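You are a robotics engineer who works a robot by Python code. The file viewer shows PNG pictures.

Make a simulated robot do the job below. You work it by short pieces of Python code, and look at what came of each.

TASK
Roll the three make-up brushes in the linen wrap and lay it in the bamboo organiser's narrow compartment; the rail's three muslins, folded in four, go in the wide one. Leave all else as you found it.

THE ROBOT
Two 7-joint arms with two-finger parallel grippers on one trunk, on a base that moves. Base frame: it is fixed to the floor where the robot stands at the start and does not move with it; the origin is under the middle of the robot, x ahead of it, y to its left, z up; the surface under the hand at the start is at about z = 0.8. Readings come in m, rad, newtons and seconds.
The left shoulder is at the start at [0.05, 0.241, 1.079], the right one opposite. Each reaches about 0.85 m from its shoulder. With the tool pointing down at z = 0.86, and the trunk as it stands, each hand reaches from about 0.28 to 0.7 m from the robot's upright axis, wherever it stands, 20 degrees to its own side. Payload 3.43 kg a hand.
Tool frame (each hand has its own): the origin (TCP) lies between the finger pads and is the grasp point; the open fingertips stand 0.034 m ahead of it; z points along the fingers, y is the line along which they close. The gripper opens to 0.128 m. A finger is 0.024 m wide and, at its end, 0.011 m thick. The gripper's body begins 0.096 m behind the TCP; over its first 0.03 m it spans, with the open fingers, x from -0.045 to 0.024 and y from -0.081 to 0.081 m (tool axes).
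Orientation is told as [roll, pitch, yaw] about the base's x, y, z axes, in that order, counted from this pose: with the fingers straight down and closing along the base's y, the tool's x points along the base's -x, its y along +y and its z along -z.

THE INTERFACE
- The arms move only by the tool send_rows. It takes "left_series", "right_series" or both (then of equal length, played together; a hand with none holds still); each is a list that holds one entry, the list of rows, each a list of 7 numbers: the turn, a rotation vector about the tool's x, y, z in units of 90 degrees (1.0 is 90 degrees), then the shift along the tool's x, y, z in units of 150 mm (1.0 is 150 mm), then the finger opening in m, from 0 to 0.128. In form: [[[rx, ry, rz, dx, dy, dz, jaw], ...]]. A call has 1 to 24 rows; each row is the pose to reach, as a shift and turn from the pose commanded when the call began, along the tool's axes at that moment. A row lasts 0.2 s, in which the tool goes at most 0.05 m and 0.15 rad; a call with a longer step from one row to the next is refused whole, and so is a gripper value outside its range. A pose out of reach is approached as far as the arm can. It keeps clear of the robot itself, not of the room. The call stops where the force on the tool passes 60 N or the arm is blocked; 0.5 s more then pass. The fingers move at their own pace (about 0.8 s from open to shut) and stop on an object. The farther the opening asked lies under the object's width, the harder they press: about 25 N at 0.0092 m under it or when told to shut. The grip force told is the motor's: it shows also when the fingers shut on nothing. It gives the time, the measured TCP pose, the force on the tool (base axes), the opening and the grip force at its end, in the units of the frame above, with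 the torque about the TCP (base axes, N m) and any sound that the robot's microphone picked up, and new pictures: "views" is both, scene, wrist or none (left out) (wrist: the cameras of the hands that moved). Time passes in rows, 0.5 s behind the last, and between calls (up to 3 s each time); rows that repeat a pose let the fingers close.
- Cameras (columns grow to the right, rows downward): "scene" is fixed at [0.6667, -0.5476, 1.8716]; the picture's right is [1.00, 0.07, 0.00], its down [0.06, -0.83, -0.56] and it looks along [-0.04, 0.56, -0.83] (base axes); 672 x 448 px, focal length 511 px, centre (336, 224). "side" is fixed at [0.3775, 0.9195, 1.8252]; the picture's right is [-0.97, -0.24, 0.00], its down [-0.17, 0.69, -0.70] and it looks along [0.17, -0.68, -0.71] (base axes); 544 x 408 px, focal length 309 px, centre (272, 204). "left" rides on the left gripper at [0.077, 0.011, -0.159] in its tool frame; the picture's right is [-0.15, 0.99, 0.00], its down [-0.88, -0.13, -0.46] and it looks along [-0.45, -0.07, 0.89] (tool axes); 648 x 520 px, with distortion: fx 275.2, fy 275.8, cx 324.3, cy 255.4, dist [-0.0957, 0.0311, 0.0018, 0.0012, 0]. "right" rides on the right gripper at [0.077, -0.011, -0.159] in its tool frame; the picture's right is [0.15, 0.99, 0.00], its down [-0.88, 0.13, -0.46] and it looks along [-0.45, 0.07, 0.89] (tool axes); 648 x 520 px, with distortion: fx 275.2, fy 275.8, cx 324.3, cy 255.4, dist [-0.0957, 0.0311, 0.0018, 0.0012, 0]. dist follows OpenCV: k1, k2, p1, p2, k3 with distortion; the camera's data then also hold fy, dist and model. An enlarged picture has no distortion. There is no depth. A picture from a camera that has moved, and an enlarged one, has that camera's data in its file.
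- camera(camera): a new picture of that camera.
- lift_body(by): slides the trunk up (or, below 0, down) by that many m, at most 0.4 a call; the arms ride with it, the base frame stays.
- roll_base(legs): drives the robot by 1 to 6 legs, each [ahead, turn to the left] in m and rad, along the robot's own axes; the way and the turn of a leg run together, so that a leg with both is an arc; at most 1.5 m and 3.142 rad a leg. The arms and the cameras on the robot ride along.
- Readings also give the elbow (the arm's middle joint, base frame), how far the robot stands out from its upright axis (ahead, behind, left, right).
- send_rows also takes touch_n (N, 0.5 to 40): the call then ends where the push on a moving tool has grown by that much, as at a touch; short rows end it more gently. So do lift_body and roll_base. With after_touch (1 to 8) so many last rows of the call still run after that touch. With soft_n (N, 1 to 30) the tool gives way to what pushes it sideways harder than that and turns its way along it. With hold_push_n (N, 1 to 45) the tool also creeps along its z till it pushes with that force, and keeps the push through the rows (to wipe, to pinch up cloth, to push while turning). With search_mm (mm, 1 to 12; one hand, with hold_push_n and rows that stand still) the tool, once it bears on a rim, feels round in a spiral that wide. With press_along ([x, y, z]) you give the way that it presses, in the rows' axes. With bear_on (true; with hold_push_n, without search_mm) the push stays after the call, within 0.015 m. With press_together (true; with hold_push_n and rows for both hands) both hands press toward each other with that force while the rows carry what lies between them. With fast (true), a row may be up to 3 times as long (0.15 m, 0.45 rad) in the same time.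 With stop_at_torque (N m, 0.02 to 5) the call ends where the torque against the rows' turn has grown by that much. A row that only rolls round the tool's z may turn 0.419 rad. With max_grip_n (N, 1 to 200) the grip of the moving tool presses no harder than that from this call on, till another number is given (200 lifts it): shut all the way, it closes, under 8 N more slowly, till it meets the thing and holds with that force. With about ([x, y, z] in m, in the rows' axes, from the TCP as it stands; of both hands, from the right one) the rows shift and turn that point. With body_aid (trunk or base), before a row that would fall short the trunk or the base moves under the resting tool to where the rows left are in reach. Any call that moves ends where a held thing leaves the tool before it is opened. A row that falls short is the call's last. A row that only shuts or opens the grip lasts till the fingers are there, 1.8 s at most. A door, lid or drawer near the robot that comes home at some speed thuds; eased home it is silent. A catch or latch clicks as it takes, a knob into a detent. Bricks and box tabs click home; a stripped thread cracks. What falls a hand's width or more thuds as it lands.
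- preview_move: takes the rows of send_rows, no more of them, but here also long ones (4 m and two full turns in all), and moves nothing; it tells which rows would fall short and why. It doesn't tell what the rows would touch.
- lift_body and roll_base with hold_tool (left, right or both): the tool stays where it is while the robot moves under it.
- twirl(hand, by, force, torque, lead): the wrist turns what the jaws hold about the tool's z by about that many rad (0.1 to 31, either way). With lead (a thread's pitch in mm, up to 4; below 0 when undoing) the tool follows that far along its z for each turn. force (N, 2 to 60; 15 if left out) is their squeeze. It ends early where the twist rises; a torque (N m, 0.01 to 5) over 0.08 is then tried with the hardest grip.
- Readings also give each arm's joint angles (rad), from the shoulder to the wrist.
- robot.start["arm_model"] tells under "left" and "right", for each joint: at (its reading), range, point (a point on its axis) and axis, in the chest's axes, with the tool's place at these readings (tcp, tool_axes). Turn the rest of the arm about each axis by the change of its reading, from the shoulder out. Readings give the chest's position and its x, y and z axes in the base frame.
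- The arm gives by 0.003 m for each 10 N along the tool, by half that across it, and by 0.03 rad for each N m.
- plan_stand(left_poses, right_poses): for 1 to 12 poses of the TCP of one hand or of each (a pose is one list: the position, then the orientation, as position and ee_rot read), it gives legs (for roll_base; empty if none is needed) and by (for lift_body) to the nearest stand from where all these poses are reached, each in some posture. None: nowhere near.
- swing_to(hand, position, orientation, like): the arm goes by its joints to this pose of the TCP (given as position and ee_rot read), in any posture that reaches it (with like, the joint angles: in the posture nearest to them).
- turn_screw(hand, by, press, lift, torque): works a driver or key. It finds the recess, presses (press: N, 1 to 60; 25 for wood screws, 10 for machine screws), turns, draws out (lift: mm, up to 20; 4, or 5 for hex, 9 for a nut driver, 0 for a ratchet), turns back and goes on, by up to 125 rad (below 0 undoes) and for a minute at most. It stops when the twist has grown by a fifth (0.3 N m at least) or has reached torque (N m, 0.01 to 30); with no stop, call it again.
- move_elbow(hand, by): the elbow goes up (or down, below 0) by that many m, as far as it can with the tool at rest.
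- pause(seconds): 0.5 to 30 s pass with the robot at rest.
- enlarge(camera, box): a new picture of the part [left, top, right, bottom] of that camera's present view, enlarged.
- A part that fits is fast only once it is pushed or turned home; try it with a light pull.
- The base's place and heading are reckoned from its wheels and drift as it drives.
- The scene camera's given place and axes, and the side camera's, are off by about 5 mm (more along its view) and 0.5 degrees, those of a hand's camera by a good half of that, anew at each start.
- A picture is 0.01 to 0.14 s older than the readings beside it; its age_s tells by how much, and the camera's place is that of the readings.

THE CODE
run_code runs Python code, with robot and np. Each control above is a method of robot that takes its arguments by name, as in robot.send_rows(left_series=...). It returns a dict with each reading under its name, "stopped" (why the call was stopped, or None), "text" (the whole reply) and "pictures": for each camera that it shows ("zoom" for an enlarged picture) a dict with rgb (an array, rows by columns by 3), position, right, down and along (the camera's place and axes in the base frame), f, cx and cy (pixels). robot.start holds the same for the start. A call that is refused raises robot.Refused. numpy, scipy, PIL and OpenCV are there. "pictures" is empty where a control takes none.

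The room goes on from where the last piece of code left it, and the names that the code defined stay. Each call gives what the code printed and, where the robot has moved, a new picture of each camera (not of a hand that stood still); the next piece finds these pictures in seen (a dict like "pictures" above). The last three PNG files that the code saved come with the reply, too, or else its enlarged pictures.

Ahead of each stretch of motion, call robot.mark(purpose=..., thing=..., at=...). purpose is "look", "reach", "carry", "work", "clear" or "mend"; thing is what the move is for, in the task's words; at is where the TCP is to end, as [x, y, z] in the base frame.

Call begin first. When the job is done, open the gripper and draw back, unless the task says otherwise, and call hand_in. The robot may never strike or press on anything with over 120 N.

Request:
begin()

```text
The code runs in /workdir/runs/start0.
time: 0.0
left_position: [0.2687, 0.5529, 1.0]
left_ee_rot: [0.0, -0.002, 0.002]
left_contact_force: [0.0, 0.0, 0.0]
left_wrist_torque: [0.0, 0.0, 0.0]
left_gripper_width: 0.128
left_gripper_force: 0.0
left_joint angles: [1.976, 0.002, 1.384, 1.794, 1.136, 1.649, 1.292]
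left_elbow: [0.333, 0.261, 1.204]
right_position: [0.4916, -0.0637, 0.9994]
right_ee_rot: [0.0, 0.002, 0.0]
right_contact_force: [0.0, 0.0, 0.0]
right_wrist_torque: [0.0, 0.0, 0.0]
right_gripper_width: 0.128
right_gripper_force: 0.0
right_joint angles: [1.773, 0.286, -1.36, 1.349, -1.433, 1.873, -2.037]
right_elbow: [0.346, -0.31, 1.144]
trunk travel left (down, up): [-0.25, 0.151]
robot x, y, heading: [0.001, -0.0011, 0.003]
stands out: [0.54, 0.28, 0.63, 0.38]
chest position: [0.0, -0.0, 1.0787]
chest axes: [[1.0, 0.0, 0.0], [0.0, 1.0, 0.0], [0.0, 0.0, 1.0]]
at 0 s; pictures: scene, right, left, side
```

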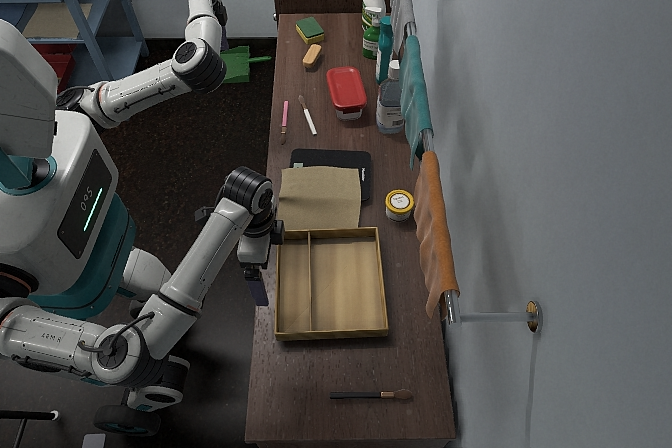

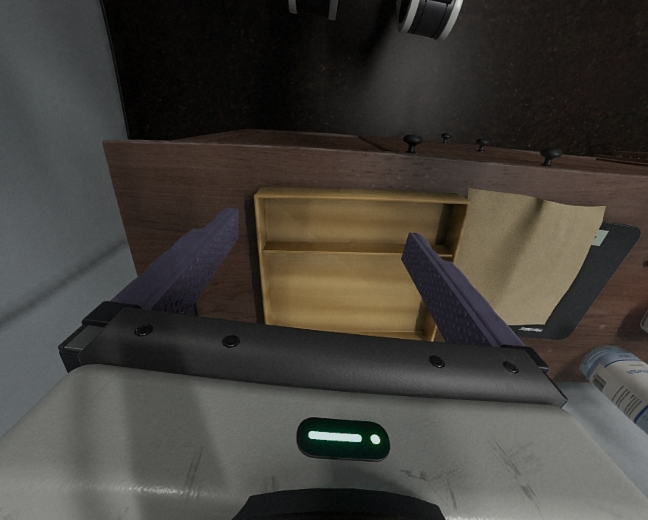

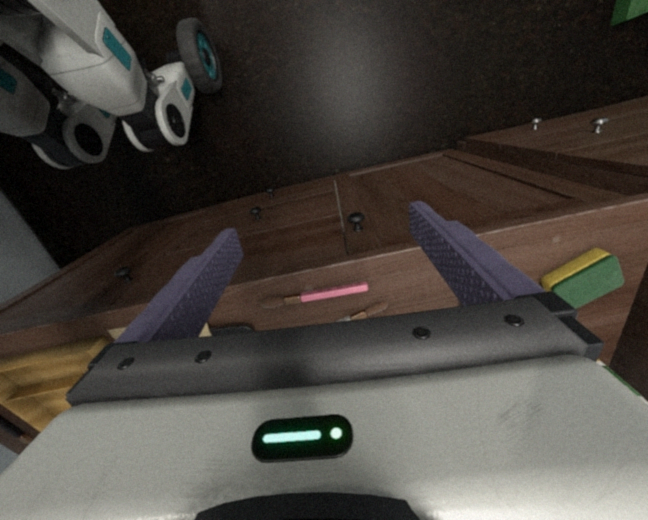

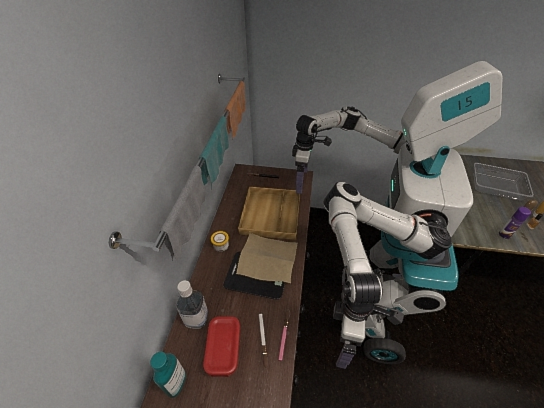

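```python
import numpy as np, json
from PIL import Image
print(robot.start.keys())
for k,v in robot.start['pictures'].items():
    print(k,{a:(b if a!='rgb' else b.shape) for a,b in v.items()})
print(robot.start['arm_model'])
def zoom(cam,box,name):
    r=robot.enlarge(camera=cam,box=box)
    p=r['pictures']['zoom']
    Image.fromarray(p['rgb']).save(name)
    return p
z1=zoom('scene',[250,130,420,250],'z1.png')
z2=zoom('scene',[360,0,500,170],'z2.png')
z3=zoom('scene',[380,130,560,350],'z3.png')
print({a:(b if a!='rgb' else b.shape) for a,b in z1.items()})
```

```text
dict_keys(['stopped', 'text', 'time', 'left_position', 'left_ee_rot', 'left_contact_force', 'left_wrist_torque', 'left_gripper_width', 'left_gripper_force', 'left_joint angles', 'left_elbow', 'right_position', 'right_ee_rot', 'right_contact_force', 'right_wrist_torque', 'right_gripper_width', 'right_gripper_force', 'right_joint angles', 'right_elbow', 'trunk travel left (down, up)', 'robot x, y, heading', 'stands out', 'chest position', 'chest axes', 'pictures', 'arm_model'])
scene {'position': array([ 0.6667, -0.5476,  1.8716]), 'right': array([0.9975, 0.0701, 0.    ]), 'down': array([ 0.0581, -0.8262, -0.5604]), 'along': array([-0.0393,  0.559 , -0.8282]), 'f': 511.2, 'cx': 336.0, 'cy': 224.0, 'age_s': 0.092, 'rgb': (448, 672, 3)}
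right {'position': array([ 0.415 , -0.0754,  1.1586]), 'right': array([-1.453e-01,  9.894e-01,  1.000e-04]), 'down': array([0.8807, 0.1293, 0.4555]), 'along': array([ 0.4507,  0.0662, -0.8902]), 'f': 275.2, 'cx': 324.3, 'cy': 255.4, 'fy': 275.8, 'dist': array([-0.0957,  0.0311,  0.0018,  0.0012,  0.    ]), 'model': 'radial', 'age_s': 0.098, 'rgb': (520, 648, 3)}
left {'position': array([0.191 , 0.564 , 1.1591]), 'right': array([1.460e-01, 9.893e-01, 4.000e-04]), 'down': array([ 0.8793, -0.13  ,  0.4583]), 'along': array([ 0.4534, -0.0665, -0.8888]), 'f': 275.2, 'cx': 324.3, 'cy': 255.4, 'fy': 275.8, 'dist': array([-0.0957,  0.0311,  0.0018,  0.0012,  0.    ]), 'model': 'radial', 'age_s': 0.084, 'rgb': (520, 648, 3)}
side {'position': array([0.3775, 0.9195, 1.8252]), 'right': array([-0.9711, -0.2386,  0.    ]), 'down': array([-0.1693,  0.6889, -0.7048]), 'along': array([ 0.1682, -0.6845, -0.7094]), 'f': 309.3, 'cx': 272.0, 'cy': 204.0, 'age_s': 0.078, 'rgb': (408, 544, 3)}
{'left': {'at': [1.97554, 0.00087, 1.38474, 1.79455, 1.13551, 1.64934, 1.29224], 'range': [[-1.15192, 2.96706], [-0.40143, 2.56563], [-2.56563, 2.56563], [0.03491, 2.51327], [-2.86234, 2.86234], [-2.00713, 2.00713], [-3.00197, 3.00197]], 'point': [[0.05, 0.1768, 0.0], [0.05, 0.2412, 0.0], [0.1355, 0.2412, 0.0366], [0.3335, 0.2611, 0.1255], [0.3246, 0.3574, 0.1414], [0.2683, 0.5529, 0.1573], [0.2684, 0.5529, 0.1023]], 'axis': [[0.0, -1.0, 0.0], [-0.3938, 0.0, 0.9192], [-0.9192, -0.0009, -0.3938], [-0.3868, -0.185, 0.9034], [0.2758, -0.958, -0.0781], [-0.961, -0.2765, -0.0014], [-0.0015, 0.0, 1.0]], 'slides': [False, False, False, False, False, False, False], 'tcp': [0.2687, 0.5529, -0.0787], 'tool_axes': [[-1.0, -0.0016, -0.0015], [-0.0016, 1.0, 0.0], [0.0015, 0.0, -1.0]]}, 'right': {'at': [1.77308, 0.28641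, -1.35926, 1.34931, -1.43204, 1.87326, -2.03662], 'range': [[-1.15192, 2.96706], [-0.40143, 2.56563], [-2.56563, 2.56563], [0.03491, 2.51327], [-2.86234, 2.86234], [-2.00713, 2.00713], [-3.00197, 3.00197]], 'point': [[0.05, -0.1767, 0.0], [0.05, -0.2411, 0.0], [0.1374, -0.2674, 0.0179], [0.3459, -0.3099, 0.065], [0.4044, -0.2377, 0.0961], [0.492, -0.0637, 0.1567], [0.4919, -0.0637, 0.1017]], 'axis': [[0.0, -1.0, 0.0], [0.2009, 0.0, -0.9796], [0.9397, -0.2824, 0.1927], [-0.2545, -0.2015, 0.9458], [0.4292, 0.8529, 0.2972], [-0.8935, 0.4491, 0.0014], [-0.0016, 0.0, -1.0]], 'slides': [False, False, False, False, False, False, False], 'tcp': [0.4916, -0.0637, -0.0793], 'tool_axes': [[-1.0, -0.0001, 0.0016], [-0.0001, 1.0, 0.0], [-0.0016, 0.0, -1.0]]}}
{'position': array([ 0.6667, -0.5476,  1.8716]), 'right': array([0.9975, 0.0701, 0.    ]), 'down': array([ 0.0581, -0.8262, -0.5604]), 'along': array([-0.0393,  0.559 , -0.8282]), 'f': 1908.6, 'cx': 339.7, 'cy': 350.9, 'age_s': 0.092, 'rgb': (448, 672, 3)}
at 0 s; pictures: z1.png, z2.png, z3.png
```

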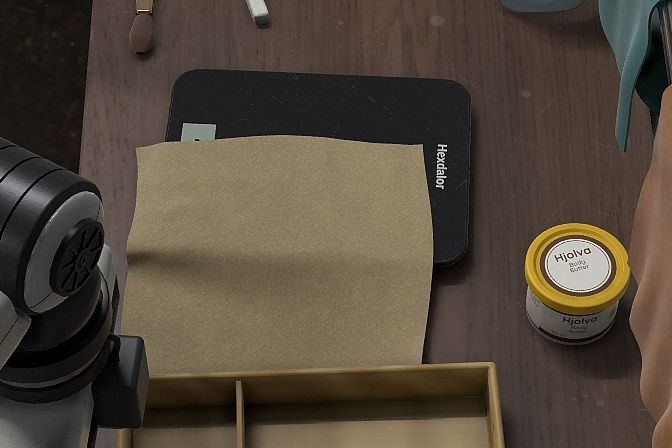

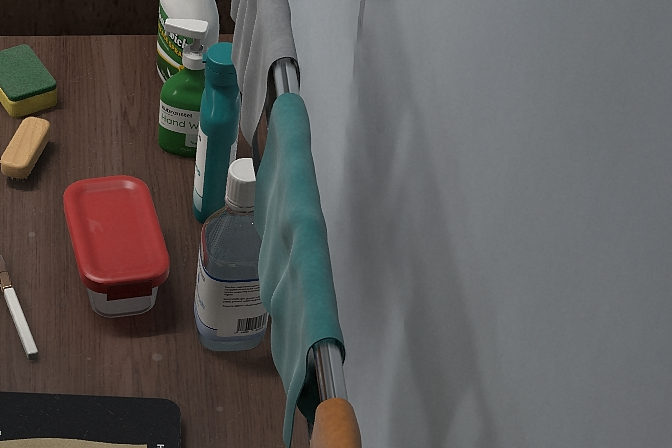

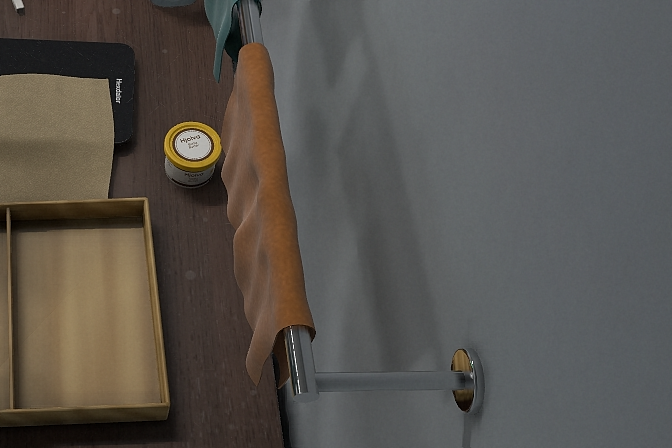

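```python
z4=zoom('side',[190,170,330,320],'z4.png')
z5=zoom('side',[100,60,270,280],'z5.png')
z6=zoom('side',[130,270,330,408],'z6.png')
```

```text
at 0 s; pictures: z4.png, z5.png, z6.png
```

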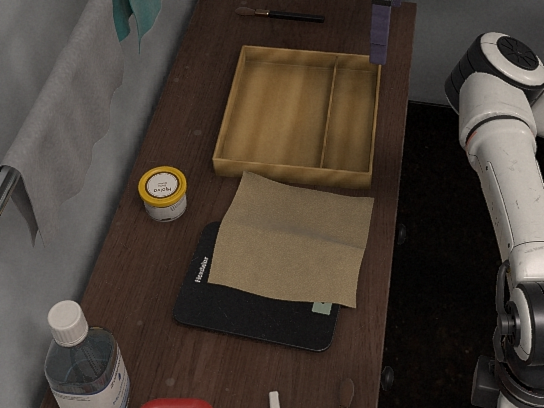

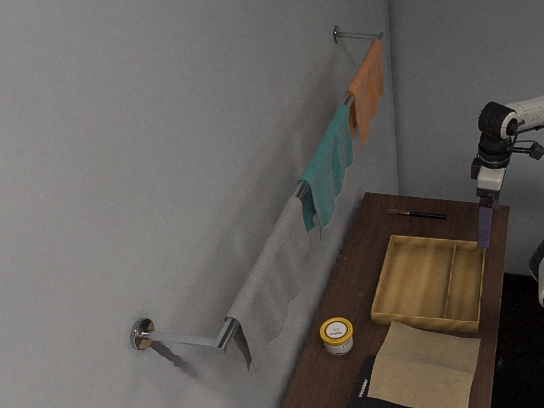

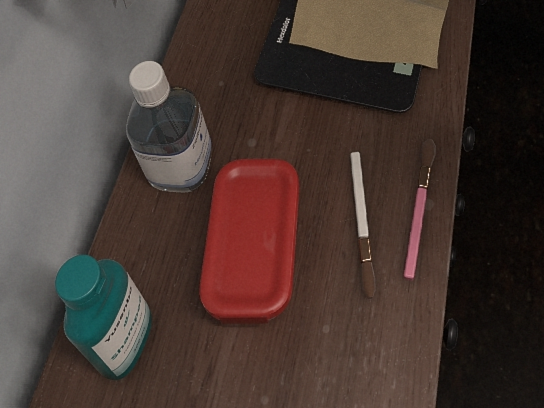

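```python
z7=zoom('scene',[240,215,460,440],'z7.png')
z8=zoom('scene',[260,75,380,165],'z8.png')
z9=zoom('right',[420,130,648,360],'z9.png')
```

```text
at 0 s; pictures: z7.png, z8.png, z9.png
```

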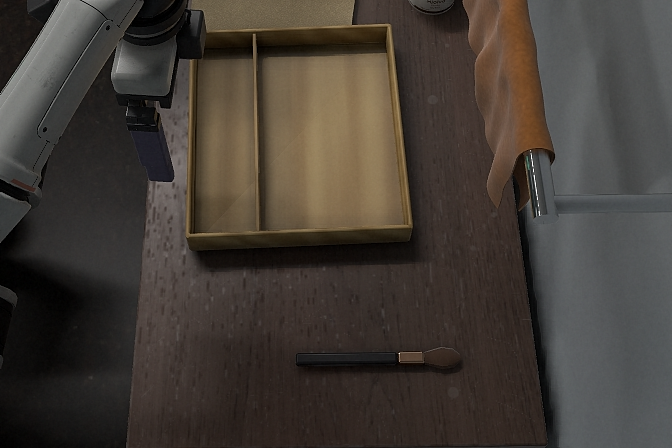

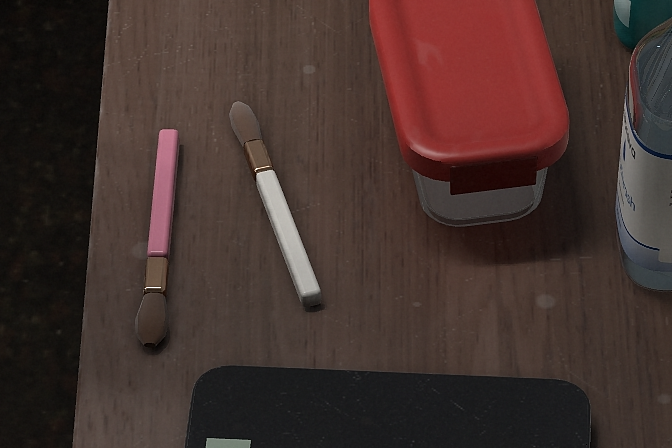

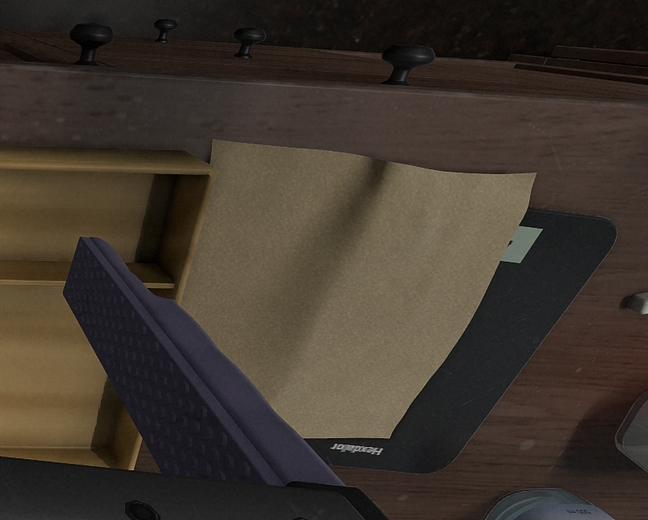

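```python
import cv2
def ray(p,u,v):
    if 'dist' in p and p.get('dist') is not None and np.any(p['dist']):
        K=np.array([[p['f'],0,p['cx']],[0,p.get('fy',p['f']),p['cy']],[0,0,1]])
        q=cv2.undistortPointsIter(np.array([[[u,v]]],float),K,np.array(p['dist'],float),None,None,(3,50,1e-9))[0,0]
        x,y=q
    else:
        x=(u-p['cx'])/p['f']; y=(v-p['cy'])/p.get('fy',p['f'])
    d=x*np.array(p['right'])+y*np.array(p['down'])+np.array(p['along'])
    return np.array(p['position']),d/np.linalg.norm(d)
def onz(p,u,v,z):
    o,d=ray(p,u,v); return o+d*(z-o[2])/d[2]
def tri(*obs):
    A=np.zeros((3,3));b=np.zeros(3);rs=[]
    for p,u,v in obs:
        o,d=ray(p,u,v);M=np.eye(3)-np.outer(d,d);A+=M;b+=M@o;rs.append((o,M))
    x=np.linalg.solve(A,b)
    return np.round(x,4),[round(float(np.linalg.norm(M@(x-o))),4) for o,M in rs]
def proj(p,X):
    X=np.array(X,float)-p['position']
    c=np.array([X@p['right'],X@p['down'],X@p['along']])
    x,y=c[0]/c[2],c[1]/c[2]
    if 'dist' in p and p.get('dist') is not None:
        k1,k2,p1,p2,k3=p['dist'];r2=x*x+y*y;s=1+k1*r2+k2*r2*r2+k3*r2**3
        x,y=x*s+2*p1*x*y+p2*(r2+2*x*x),y*s+p1*(r2+2*y*y)+2*p2*x*y
    return np.array([p['cx']+p['f']*x,p['cy']+p.get('fy',p['f'])*y])
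np.set_printoptions(precision=4,suppress=True)
print('wrap near-left',tri((z1,136,148),(z4,356,307),(z9,537,172)))
print('wrap far-left',tri((z1,423,145),(z4,208,282),(z9,391,438)))
print('wrap near-right',tri((z4,375,197),(z9,212,139)))
print('wrap far-right',onz(z4,244,171,0.8))
print('org far-left top',tri((z1,495,363),(z4,213,158),(z7,391,24)))
print('org near-left top',tri((z4,372,174),(z9,213,168)))
print('org near-right top',tri((z7,186,235),(z4,381,55)))
print('org far-right top',tri((z7,412,226),(z4,243,45)))
print('org div left top',tri((z7,254,33),(z4,322,167),(z1,239,381)))
print('org div right top',tri((z7,259,231),(z4,337,56)))
print('pink end',tri((z8,169,130),(z6,409,277)),'tip',tri((z8,151,345),(z6,430,140)))
print('white end',tri((z8,312,298),(z6,355,153)),'tip',tri((z8,239,102),(z6,370,297)))
print('black end',tri((z7,296,358),(z4,324,18)),'tip',tri((z7,461,357),(z4,236,10)))
print('scale lcd corner',tri((z1,182,123),(z4,331,315),(z9,543,229)))
print('butter',tri((z1,578,263),(z4,162,184)))
print('rail right end',tri((z3,305,396),(z5,381,35)))
print('mount right',tri((z3,466,380),(z5,337,34)))
```

```text
wrap near-left (array([0.4558, 0.3259, 0.815 ]), [0.0049, 0.0038, 0.0038])
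wrap far-left (array([0.6608, 0.3394, 0.8208]), [0.0045, 0.0038, 0.0023])
wrap near-right (array([0.4651, 0.125 , 0.8027]), [0.003, 0.003])
wrap far-right [0.6716 0.1219 0.8   ]
org far-left top (array([0.7168, 0.1432, 0.844 ]), [0.0021, 0.0044, 0.0023])
org near-left top (array([0.4747, 0.1113, 0.8391]), [0.0033, 0.0033])
org near-right top (array([ 0.506 , -0.1432,  0.8469]), [0.0022, 0.0022])
org far-right top (array([ 0.7451, -0.1152,  0.8437]), [0.0028, 0.0028])
org div left top (array([0.552 , 0.1197, 0.8419]), [0.0024, 0.005, 0.0027])
org div right top (array([ 0.5813, -0.1305,  0.8395]), [0.0033, 0.0033])
pink end (array([0.4348, 0.5943, 0.8163]), [0.0038, 0.0038]) tip (array([0.4452, 0.4266, 0.8104]), [0.0037, 0.0037])
white end (array([0.5327, 0.4667, 0.8125]), [0.0036, 0.0036]) tip (array([0.473 , 0.6242, 0.8135]), [0.0043, 0.0043])
black end (array([ 0.6313, -0.2542,  0.8137]), [0.0024, 0.0024]) tip (array([ 0.7991, -0.2409,  0.8111]), [0.0034, 0.0034])
scale lcd corner (array([0.4869, 0.3479, 0.8193]), [0.0048, 0.0051, 0.0044])
butter (array([0.7682, 0.2179, 0.8562]), [0.003, 0.003])
rail right end (array([ 0.7948, -0.2879,  1.2812]), [0.0002, 0.0002])
mount right (array([ 0.8931, -0.2705,  1.2808]), [0.0006, 0.0006])
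at 0 s; pictures: none, as the robot has not moved
```

```python
za=zoom('side',[205,70,275,145],'za.png')
zb=zoom('side',[180,105,250,195],'zb.png')
zc=zoom('side',[105,160,225,270],'zc.png')
```

```text
at 0 s; pictures: za.png, zb.png, zc.png
```

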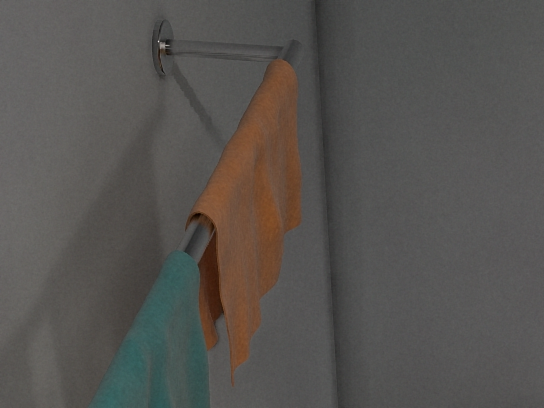

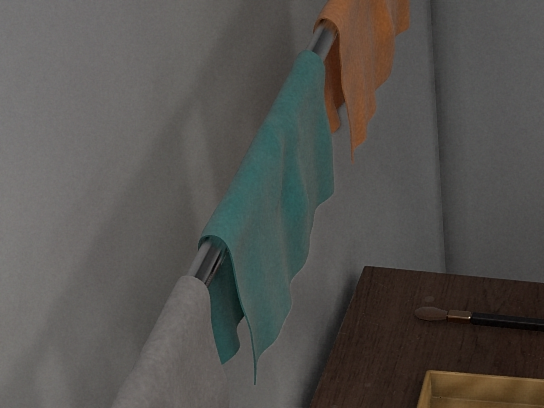

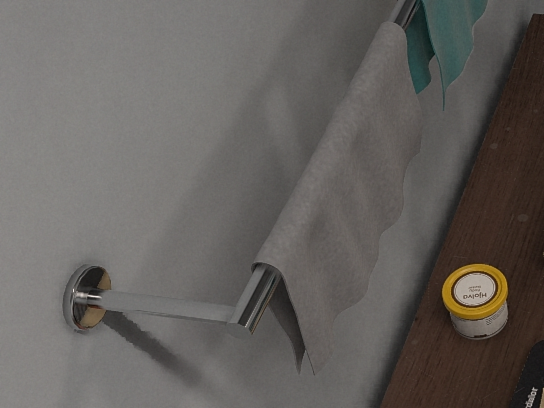

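```python
zd=zoom('side',[400,120,544,280],'zd.png')
ze=zoom('scene',[350,0,462,75],'ze.png')
zf=zoom('scene',[400,240,512,340],'zf.png')
```

```text
at 0 s; pictures: zd.png, ze.png, zf.png
```

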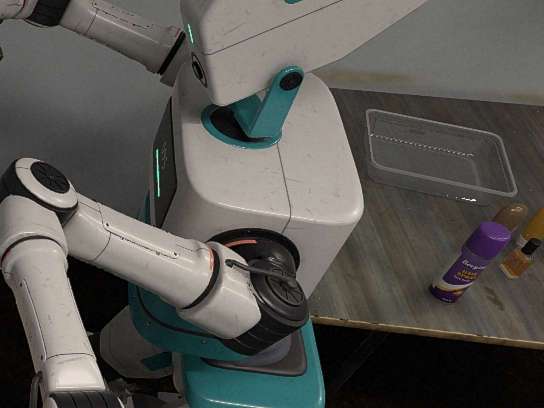

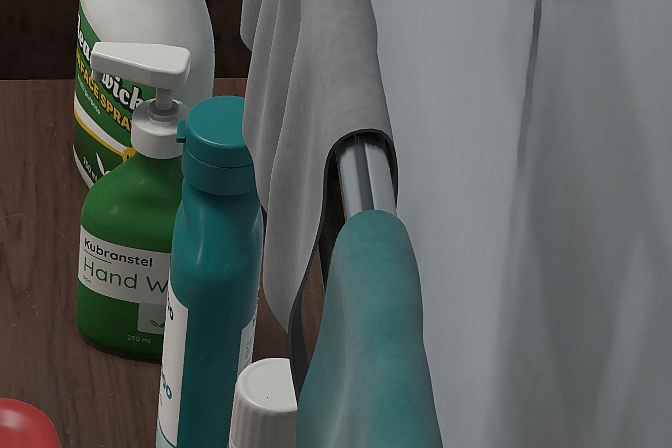

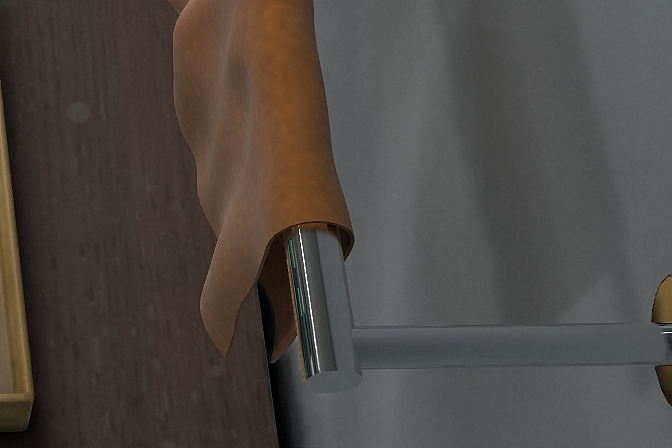

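```python
print('rail end',tri((zf,334,381),(za,294,42)))
print('mount',tri((z3,468,380),(za,163,47)))
print('orange right top',tri((zf,312,222),(za,281,59)))
print('orange front right corner',tri((zf,224,357),(za,301,224)))
print('orange left top',tri((z3,254,43),(za,201,213)))
print('teal right top',tri((z2,328,338),(za,181,251)))
print('teal left top',tri((ze,374,210),(zb,211,236)))
print('teal front right corner',tri((z3,217,81),(zb,333,195)))
print('grey right top',tri((ze,360,129),(zb,190,275)))
print('grey front right corner',tri((ze,287,333),(zc,420,150)))
for n,p,u,v in [('grey left top',zc,264,263),('rail left end',zc,240,328),('mount',zc,85,297)]:
    print(n,onz(p,u,v,1.292),onz(p,u,v,1.28))
S=robot.start['pictures']['scene'];D=robot.start['pictures']['side'];R0=robot.start['pictures']['right'];L0=robot.start['pictures']['left']
print('table corners',tri((S,245,441),(z5,510,207),(R0,103,141)),tri((S,457,437),(z5,364,192)))
for uv in [(277,14),(268,150),(245,441),(457,437),(440,320)]:
    print(uv,onz(S,*uv,0.8))
for uv in [(z6,435,400),(z6,475,10),(z6,30,400),(z6,183,5)]:
    print(onz(*uv,0.8))
print('scale',[onz(z1,u,v,0.818) for u,v in [(175,68),(472,80),(468,268)]])
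print('redbox',[onz(z6,u,v,0.85) for u,v in [(215,160),(300,160),(290,318),(198,315)]])
```

```text
rail end (array([ 0.7946, -0.2903,  1.285 ]), [0.0005, 0.0005])
mount (array([ 0.8941, -0.2701,  1.2798]), [0.0012, 0.0012])
orange right top (array([ 0.79  , -0.2455,  1.2912]), [0.0004, 0.0004])
orange front right corner (array([ 0.7819, -0.2332,  1.1665]), [0.0035, 0.0035])
orange left top (array([ 0.7705, -0.0133,  1.2911]), [0.0013, 0.0013])
teal right top (array([0.7671, 0.0346, 1.2908]), [0.0018, 0.0018])
teal left top (array([0.7474, 0.268 , 1.2914]), [0.0018, 0.0018])
teal front right corner (array([0.7569, 0.0488, 1.1724]), [0.0026, 0.0026])
grey right top (array([0.7438, 0.3084, 1.2917]), [0.0015, 0.0015])
grey front right corner (array([0.7279, 0.3384, 1.1898]), [0.0048, 0.0048])
grey left top [0.7208 0.5457 1.292 ] [0.7285 0.5372 1.28  ]
rail left end [0.7109 0.593  1.292 ] [0.7184 0.5857 1.28  ]
mount [0.8104 0.5943 1.292 ] [0.8201 0.587  1.28  ]
table corners (array([ 0.4721, -0.3511,  0.8012]), [0.0016, 0.0042, 0.0027]) (array([ 0.8879, -0.3152,  0.8037]), [0.0011, 0.0011])
(277, 14) [0.3472 1.0478 0.8   ]
(268, 150) [0.4079 0.4124 0.8   ]
(245, 441) [ 0.4735 -0.3508  0.8   ]
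(457, 437) [ 0.8898 -0.3141  0.8   ]
(440, 320) [ 0.8671 -0.0676  0.8   ]
[0.3791 0.6995 0.8   ]
[0.4191 0.2108 0.8   ]
[0.7896 0.8003 0.8   ]
[0.8335 0.3037 0.8   ]
scale [array([0.4772, 0.4074, 0.818 ]), array([0.6971, 0.411 , 0.818 ]), array([0.6998, 0.2383, 0.818 ])]
redbox [array([0.6843, 0.5314, 0.85  ]), array([0.5853, 0.507 , 0.85  ]), array([0.5423, 0.674 , 0.85  ]), array([0.6377, 0.6945, 0.85  ])]
at 0 s; pictures: none, as the robot has not moved
```

```python
zg=zoom('scene',[200,200,312,312],'zg.png')
zh=zoom('side',[275,130,335,198],'zh.png')
zi=zoom('side',[315,295,405,375],'zi.png')
for hand,P in (('R',np.array([0.4916,-0.0637,0.9994])),('L',np.array([0.2687,0.5529,1.0]))):
    for sy in (-1,1):
        for sx in (-1,1):
            X=P+np.array([sx*0.012,sy*0.064,-0.034])
            print(hand,sy,sx,[proj(p,X).round(1) for p in ((zg,zh,R0) if hand=='R' else (zi,L0))])
```

```text
R -1 -1 [array([332.1, 405.1]), array([282.1, 260.7]), array([240.3, 203.3])]
R -1 1 [array([381.2, 408.3]), array([249.4, 255.7]), array([239.9, 233.5])]
R 1 -1 [array([371.2, 181.1]), array([251.5, 378.2]), array([410.9, 227.2])]
R 1 1 [array([417. , 183.9]), array([216.6, 372.4]), array([402.4, 255.2])]
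L -1 -1 [array([215.9, 123.7]), array([238.9, 227.8])]
L -1 1 [array([172.7, 113.9]), array([247.3, 255.6])]
L 1 -1 [array([198.6, 363.1]), array([409.3, 203.7])]
L 1 1 [array([150.8, 350.9]), array([409.7, 233.9])]
at 0 s; pictures: zg.png, zh.png, zi.png
```

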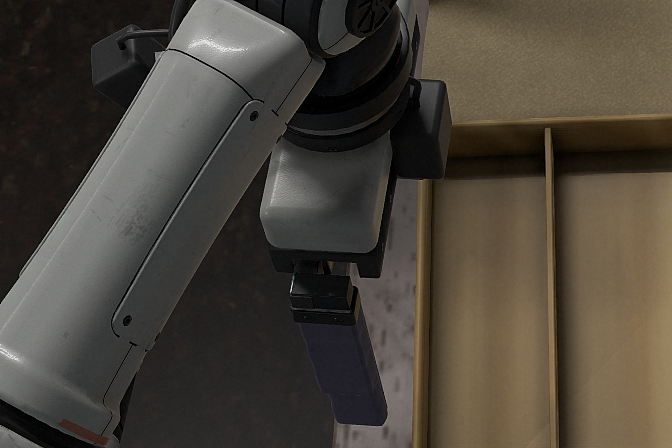

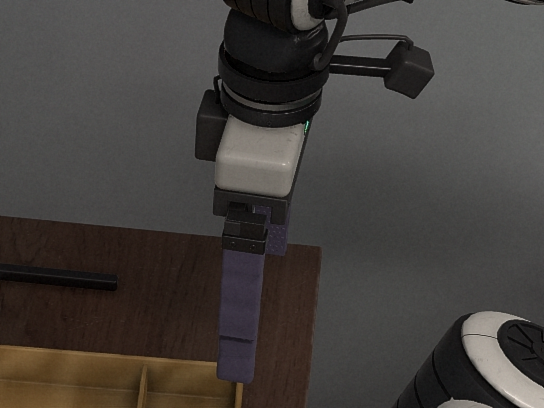

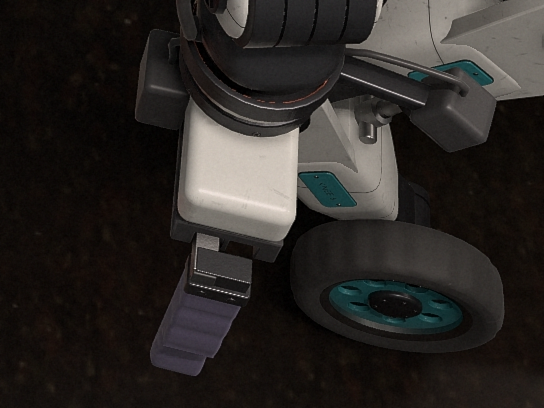

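```python
zj=zoom('right',[200,150,460,358],'zj.png')
zk=zoom('left',[200,170,460,378],'zk.png')
zl=zoom('scene',[315,365,427,430],'zl.png')
```

```text
at 0 s; pictures: zj.png, zk.png, zl.png
```

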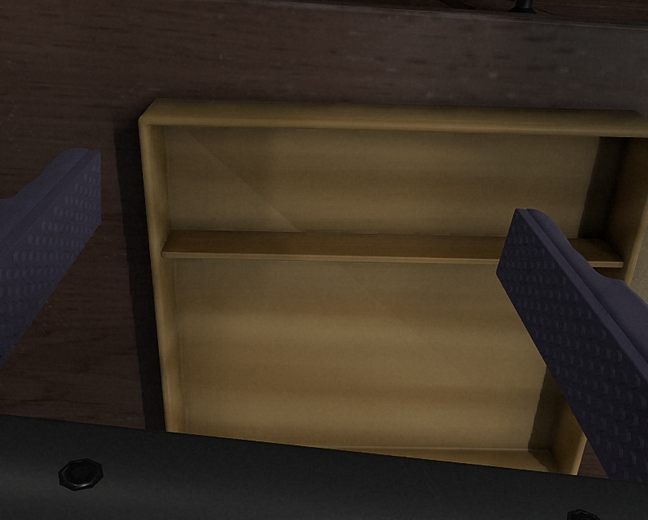

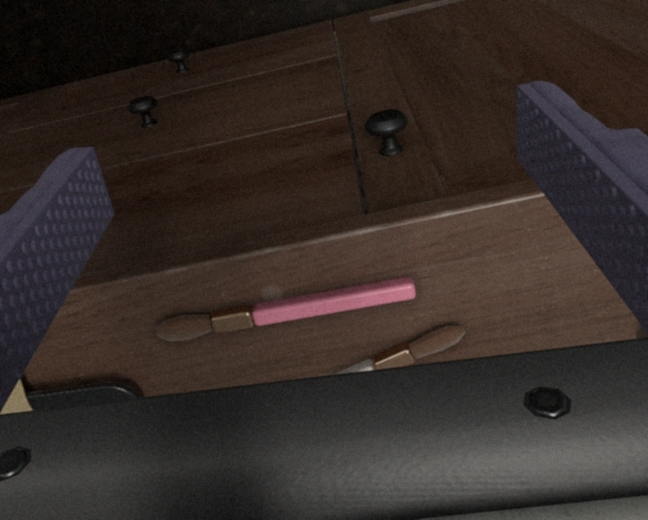

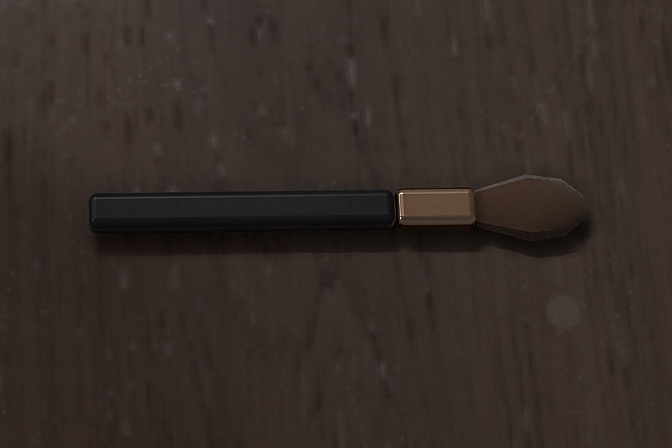

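```python
from scipy.optimize import least_squares
from scipy.spatial.transform import Rotation as Rot
for n,ps in dict(scene=[S,z1,z2,z3,z7,z8,ze,zf,zg,zl],side=[D,z4,z5,z6,za,zb,zc,zd,zh,zi],right=[R0,z9,zj],left=[L0,zk]).items():
    for p in ps: p['cam']=n
CAMS=['scene','side','right','left']
CAL={c:np.zeros(6) for c in CAMS}
def cor(p,cal=None):
    c=(cal or CAL)[p['cam']]
    M=np.array([p['right'],p['down'],p['along']],float).T
    U,_,Vt=np.linalg.svd(M);M=U@Vt
    M2=M@Rot.from_rotvec(c[:3]).as_matrix()
    q=dict(p);q['position']=np.array(p['position'])+M@c[3:]
    q['right'],q['down'],q['along']=M2.T
    return q
R_DOWN=np.diag([-1.,1,-1])
def Rof(rpy): return Rot.from_euler('xyz',rpy).as_matrix()@R_DOWN
def rpyof(R): return Rot.from_matrix(R@R_DOWN.T).as_euler('xyz')
st=robot.start
def toolpt(r,h,x): return np.array(r[h+'_position'])+Rof(r[h+'_ee_rot'])@np.array(x)
known=[(zg,335,424,toolpt(st,'right',[0.012,-0.075,0.034])),(zg,386,427,toolpt(st,'right',[-0.012,-0.075,0.034])),
 (zh,252,384,toolpt(st,'right',[0.012,0.075,0.034])),(zh,216,379,toolpt(st,'right',[-0.012,0.075,0.034])),(zh,286,256,toolpt(st,'right',[0.012,-0.064,0.034])),
 (zi,199,377,toolpt(st,'left',[0.012,0.075,0.034])),(zi,149,365,toolpt(st,'left',[-0.012,0.075,0.034])),
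 (zj,100,150,toolpt(st,'right',[0.012,-0.064,0.034])),(zj,101,222,toolpt(st,'right',[-0.012,-0.064,0.034])),
 (zj,516,208,toolpt(st,'right',[0.012,0.064,0.034])),(zj,496,274,toolpt(st,'right',[-0.012,0.064,0.034])),
 (zk,94,147,toolpt(st,'left',[0.012,-0.064,0.034])),(zk,114,214,toolpt(st,'left',[-0.012,-0.064,0.034])),
 (zk,517,86,toolpt(st,'left',[0.012,0.064,0.034])),(zk,517,158,toolpt(st,'left',[-0.012,0.064,0.034]))]
for p,u,v,X in known: print(p['cam'],(u,v),proj(p,X).round(1))
ties={
'wrapNL':[(z1,136,148),(z4,356,307),(z9,537,172)],
'wrapFL':[(z1,423,145),(z4,208,282),(z9,391,438)],
'wrapNR':[(z4,375,197),(z9,212,139)],
'orgFL':[(z1,495,363),(z4,213,158),(z7,391,24)],
'orgNL':[(z4,372,174),(z9,213,168)],
'orgNR':[(z7,186,235),(z4,381,55),(zj,139,119)],
'orgFR':[(z7,412,226),(z4,243,45)],
'divL':[(z7,254,33),(z4,322,167),(z1,239,381),(zj,623,265),(zg,548,128)],
'divR':[(z7,259,231),(z4,337,56),(zj,162,255)],
'pinkE':[(z8,169,130),(z6,409,277),(zk,415,292)],
'pinkF':[(z8,157,254),(z6,422,189),(zk,253,318)],
'pinkT':[(z8,151,345),(z6,430,140),(zk,156,331)],
'whiteE':[(z8,312,298),(z6,355,153)],
'whiteT':[(z8,239,102),(z6,370,297),(zk,465,330)],
'blackE':[(z7,296,358),(z4,324,18),(zl,89,210),(zh,117,281)],
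'blackT':[(z7,461,357),(z4,236,10),(zl,586,205)],
'lcd':[(z1,182,123),(z4,331,315),(z9,543,229)],
'butter':[(z1,578,263),(z4,162,184)],
'railR':[(zf,334,381),(za,294,42)],
'oRt':[(zf,312,222),(za,281,59)],'oLt':[(z3,254,43),(za,201,213)],
'tRt':[(z2,328,338),(za,181,251)],'tLt':[(ze,374,210),(zb,211,236)],'gRt':[(ze,360,129),(zb,190,275)],
'tabNR':[(S,245,441),(zh,321,247),(R0,103,141)],'tabFR':[(S,457,437),(zb,364,266)],
}
def fit(known,ties,show=True):
    names=list(ties)
    X0=np.array([tri(*[(cor(p),u,v) for p,u,v in ties[n]])[0] for n in names])
    def res(x):
        cal={c:x[6*i:6*i+6] for i,c in enumerate(CAMS)};X=x[24:].reshape(-1,3);r=[];cache={}
        def C(p):
            if id(p) not in cache: cache[id(p)]=cor(p,cal)
            return cache[id(p)]
        for c in CAMS:
            s=1 if c in('scene','side') else 0.6
            r+=list(cal[c][:3]/(0.006*s))+list(cal[c][3:]/(np.array([0.004,0.004,0.008])*s))
        def e(p,u,v,Y,sig):
            q=C(p);d=np.linalg.norm(Y-q['position'])
            return list((proj(q,Y)-[u,v])*d/p['f']/np.hypot(sig,0.8*d/p['f']))
        for p,u,v,Y in known: r+=e(p,u,v,Y,0.001)
        for n,Y in zip(names,X):
            for p,u,v in ties[n]: r+=e(p,u,v,Y,0.0012)
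        I={n:i for i,n in enumerate(names)}
        oz=[X[I[n],2] for n in('orgFL','orgNL','orgNR','orgFR')];r+=list((oz-np.mean(oz))/0.001)
        oz=[X[I[n],2] for n in('oRt','oLt','tRt','tLt','gRt')];r+=list((oz-np.mean(oz))/0.002)
        oz=[X[I[n],2] for n in('tabNR','tabFR')];r+=list((oz-np.mean(oz))/0.001)
        oz=[X[I[n],2] for n in('pinkE','whiteE','blackE')];r+=list((oz-np.mean(oz))/0.002)
        return np.array(r)
    s=least_squares(res,np.r_[np.concatenate([CAL[c] for c in CAMS]),X0.ravel()],loss='soft_l1')
    for i,c in enumerate(CAMS): CAL[c]=s.x[6*i:6*i+6]
    PT=dict(zip(names,s.x[24:].reshape(-1,3)))
    if show: print('rms',np.sqrt(np.mean(s.fun**2)),CAL)
    return PT
PT=fit(known,ties)
TH=np.radians(5.1);EU=np.array([np.cos(TH),np.sin(TH),0]);EV=np.array([-np.sin(TH),np.cos(TH),0]);EZ=np.array([0,0,1.])
def uv(X): X=np.array(X);return np.array([X@EU,X@EV,X[2]])
def xy(u,v,z): return u*EU+v*EV+z*EZ
for n,X in PT.items(): print(n,X,uv(X))
```

```text
scene (335, 424) [328.4 425.8]
scene (386, 427) [377.8 429.1]
side (252, 384) [248.8 389.1]
side (216, 379) [213.7 383.3]
side (286, 256) [282.2 260.7]
side (199, 377) [197.1 386.2]
side (149, 365) [148.9 373.8]
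right (100, 150) [105.  137.1]
right (101, 222) [104.6 210.8]
right (516, 208) [520.4 195.5]
right (496, 274) [499.2 263.4]
left (94, 147) [102.4 146.9]
left (114, 214) [123.5 214.5]
left (517, 86) [516.6  87.6]
left (517, 158) [517.1 161. ]
rms 0.38533487437664815 {'scene': array([-0.0046, -0.0045, -0.0006,  0.0014, -0.0034, -0.0003]), 'side': array([-0.0017, -0.0032,  0.0021,  0.002 ,  0.0011, -0.0027]), 'right': array([ 0.0019,  0.0049,  0.0019,  0.0004, -0.003 , -0.0021]), 'left': array([ 0.0003,  0.0013, -0.0002,  0.0011, -0.    ,  0.0046])}
wrapNL [0.4529 0.3283 0.8122] [0.4803 0.2867 0.8122]
wrapFL [0.6587 0.3423 0.8185] [0.6865 0.2824 0.8185]
wrapNR [0.4638 0.1288 0.8003] [0.4734 0.087  0.8003]
orgFL [0.7151 0.1439 0.8394] [0.7251 0.0798 0.8394]
orgNL [0.4735 0.1141 0.8389] [0.4818 0.0716 0.8389]
orgNR [ 0.5051 -0.1436  0.84  ] [ 0.4903 -0.1879  0.84  ]
orgFR [ 0.745  -0.1146  0.8394] [ 0.7319 -0.1804  0.8394]
divL [0.5499 0.1202 0.8366] [0.5584 0.0708 0.8366]
divR [ 0.5806 -0.1304  0.8346] [ 0.5667 -0.1815  0.8346]
pinkE [0.4327 0.5962 0.8096] [0.484  0.5554 0.8096]
pinkF [0.4387 0.4933 0.8096] [0.4808 0.4523 0.8096]
pinkT [0.443  0.4273 0.8047] [0.4792 0.3862 0.8047]
whiteE [0.5309 0.468  0.8073] [0.5704 0.4189 0.8073]
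whiteT [0.4706 0.6265 0.8066] [0.5244 0.5822 0.8066]
blackE [ 0.6308 -0.2546  0.8077] [ 0.6057 -0.3096  0.8077]
blackT [ 0.7999 -0.2407  0.8063] [ 0.7753 -0.3108  0.8063]
lcd [0.4847 0.3502 0.8166] [0.5139 0.3058 0.8166]
butter [0.7676 0.2192 0.8518] [0.784  0.1501 0.8518]
railR [ 0.7945 -0.2887  1.2833] [ 0.7657 -0.3582  1.2833]
oRt [ 0.7898 -0.2438  1.2896] [ 0.765  -0.3131  1.2896]
oLt [ 0.7698 -0.0116  1.2896] [ 0.7657 -0.08    1.2896]
tRt [0.7664 0.0362 1.2894] [ 0.7666 -0.0321  1.2894]
tLt [0.7463 0.2693 1.2896] [0.7673 0.2019 1.2896]
gRt [0.7426 0.3097 1.2897] [0.7672 0.2424 1.2897]
tabNR [ 0.4709 -0.3523  0.7973] [ 0.4377 -0.3928  0.7973]
tabFR [ 0.8873 -0.3157  0.7976] [ 0.8558 -0.3933  0.7976]
at 0 s; pictures: none, as the robot has not moved
```

```python
def projN(p,X):
    X=X-p['position'];c=np.stack([X@p['right'],X@p['down'],X@p['along']],-1)
    x,y=c[...,0]/c[...,2],c[...,1]/c[...,2]
    if p.get('dist') is not None:
        k1,k2,p1,p2,k3=p['dist'];r2=x*x+y*y;s=1+k1*r2+k2*r2*r2+k3*r2**3
        x,y=x*s+2*p1*x*y+p2*(r2+2*x*x),y*s+p1*(r2+2*y*y)+2*p2*x*y
    return np.stack([p['cx']+p['f']*x,p['cy']+p.get('fy',p['f'])*y],-1)
def ortho(p,u0,u1,v0,v1,z,name=None,s=2000,grid=0.05,gain=1.3):
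    q=cor(p)
    W=int((v1-v0)*s);H=int((u1-u0)*s)
    V,U=np.meshgrid(v1-(np.arange(W)+.5)/s,u1-(np.arange(H)+.5)/s)
    X=U[...,None]*EU+V[...,None]*EV+z*EZ
    m=projN(q,X).astype(np.float32)-0.5
    im=cv2.remap(p['rgb'],m[...,0].copy(),m[...,1].copy(),cv2.INTER_CUBIC)
    im=np.clip(im.astype(float)*gain,0,255).astype(np.uint8)
    if grid:
        ov=im.copy()
        for u in np.arange(np.ceil(u0/grid)*grid,u1,grid):
            y=int((u1-u)*s);cv2.line(ov,(0,y),(W,y),(0,255,255),1);cv2.putText(im,'%.2f'%u,(2,y-2),0,0.4,(255,255,0),1);cv2.putText(ov,'%.2f'%u,(2,y-2),0,0.4,(255,255,0),1)
        for v in np.arange(np.ceil(v0/grid)*grid,v1,grid):
            x=int((v1-v)*s);cv2.line(ov,(x,0),(x,H),(0,255,255),1);cv2.putText(im,'%.2f'%v,(x+2,12),0,0.4,(255,255,0),1);cv2.putText(ov,'%.2f'%v,(x+2,12),0,0.4,(255,255,0),1)
        im=cv2.addWeighted(im,0.75,ov,0.25,0)
    if name: Image.fromarray(im).save(name)
    return im
ortho(S,0.38,0.92,-0.45,1.0,0.80,'o1.png',s=900)
ortho(z1,0.43,0.8,0.05,0.45,0.817,'o2.png',s=2000)
ortho(zl,0.58,0.8,-0.35,-0.27,0.805,'o3.png',s=4000,grid=0.01)
Sc,Dc,Rc,Lc=cor(S),cor(D),cor(R0),cor(L0)
print('wheel R',onz(Sc,128,420,0.085),onz(Sc,160,420,0.085),onz(Rc,430,15,0.085),'wheel L',onz(Dc,385,350,0.085),onz(Dc,365,350,0.085),onz(Lc,200,55,0.085))
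print('right wall base',onz(Rc,128,138,0),onz(Rc,101,5,0),onz(Dc,312,208,0),onz(Dc,335,211,0))
print('back table',[onz(cor(zd),u,v,0.75) for u,v in [(312,318),(544,345),(335,88)]])
print('knobs',uv(tri((cor(zk),386,122),(cor(z6),470,139))[0]),uv(tri((cor(z9),408,55),(cor(z4),402,234))[0]))
```

```text
wheel R [-0.0639 -0.1891  0.085 ] [ 0.0433 -0.1813  0.085 ] [0.0529 0.2168 0.085 ] wheel L [-0.0634  0.1811  0.085 ] [0.0412 0.2067 0.085 ] [-0.0642  0.1851  0.085 ]
right wall base [ 0.5783 -0.8526  0.    ] [ 0.1575 -0.8757  0.    ] [ 0.4845 -0.8651 -0.    ] [ 0.2981 -0.8755  0.    ]
back table [array([-0.1854, -0.0563,  0.75  ]), array([-0.5459, -0.0872,  0.75  ]), array([-0.34  , -0.7638,  0.75  ])]
knobs [0.3765 0.5107 0.9675] [0.4233 0.1663 0.8239]
at 0 s; pictures: o1.png, o2.png, o3.png
```

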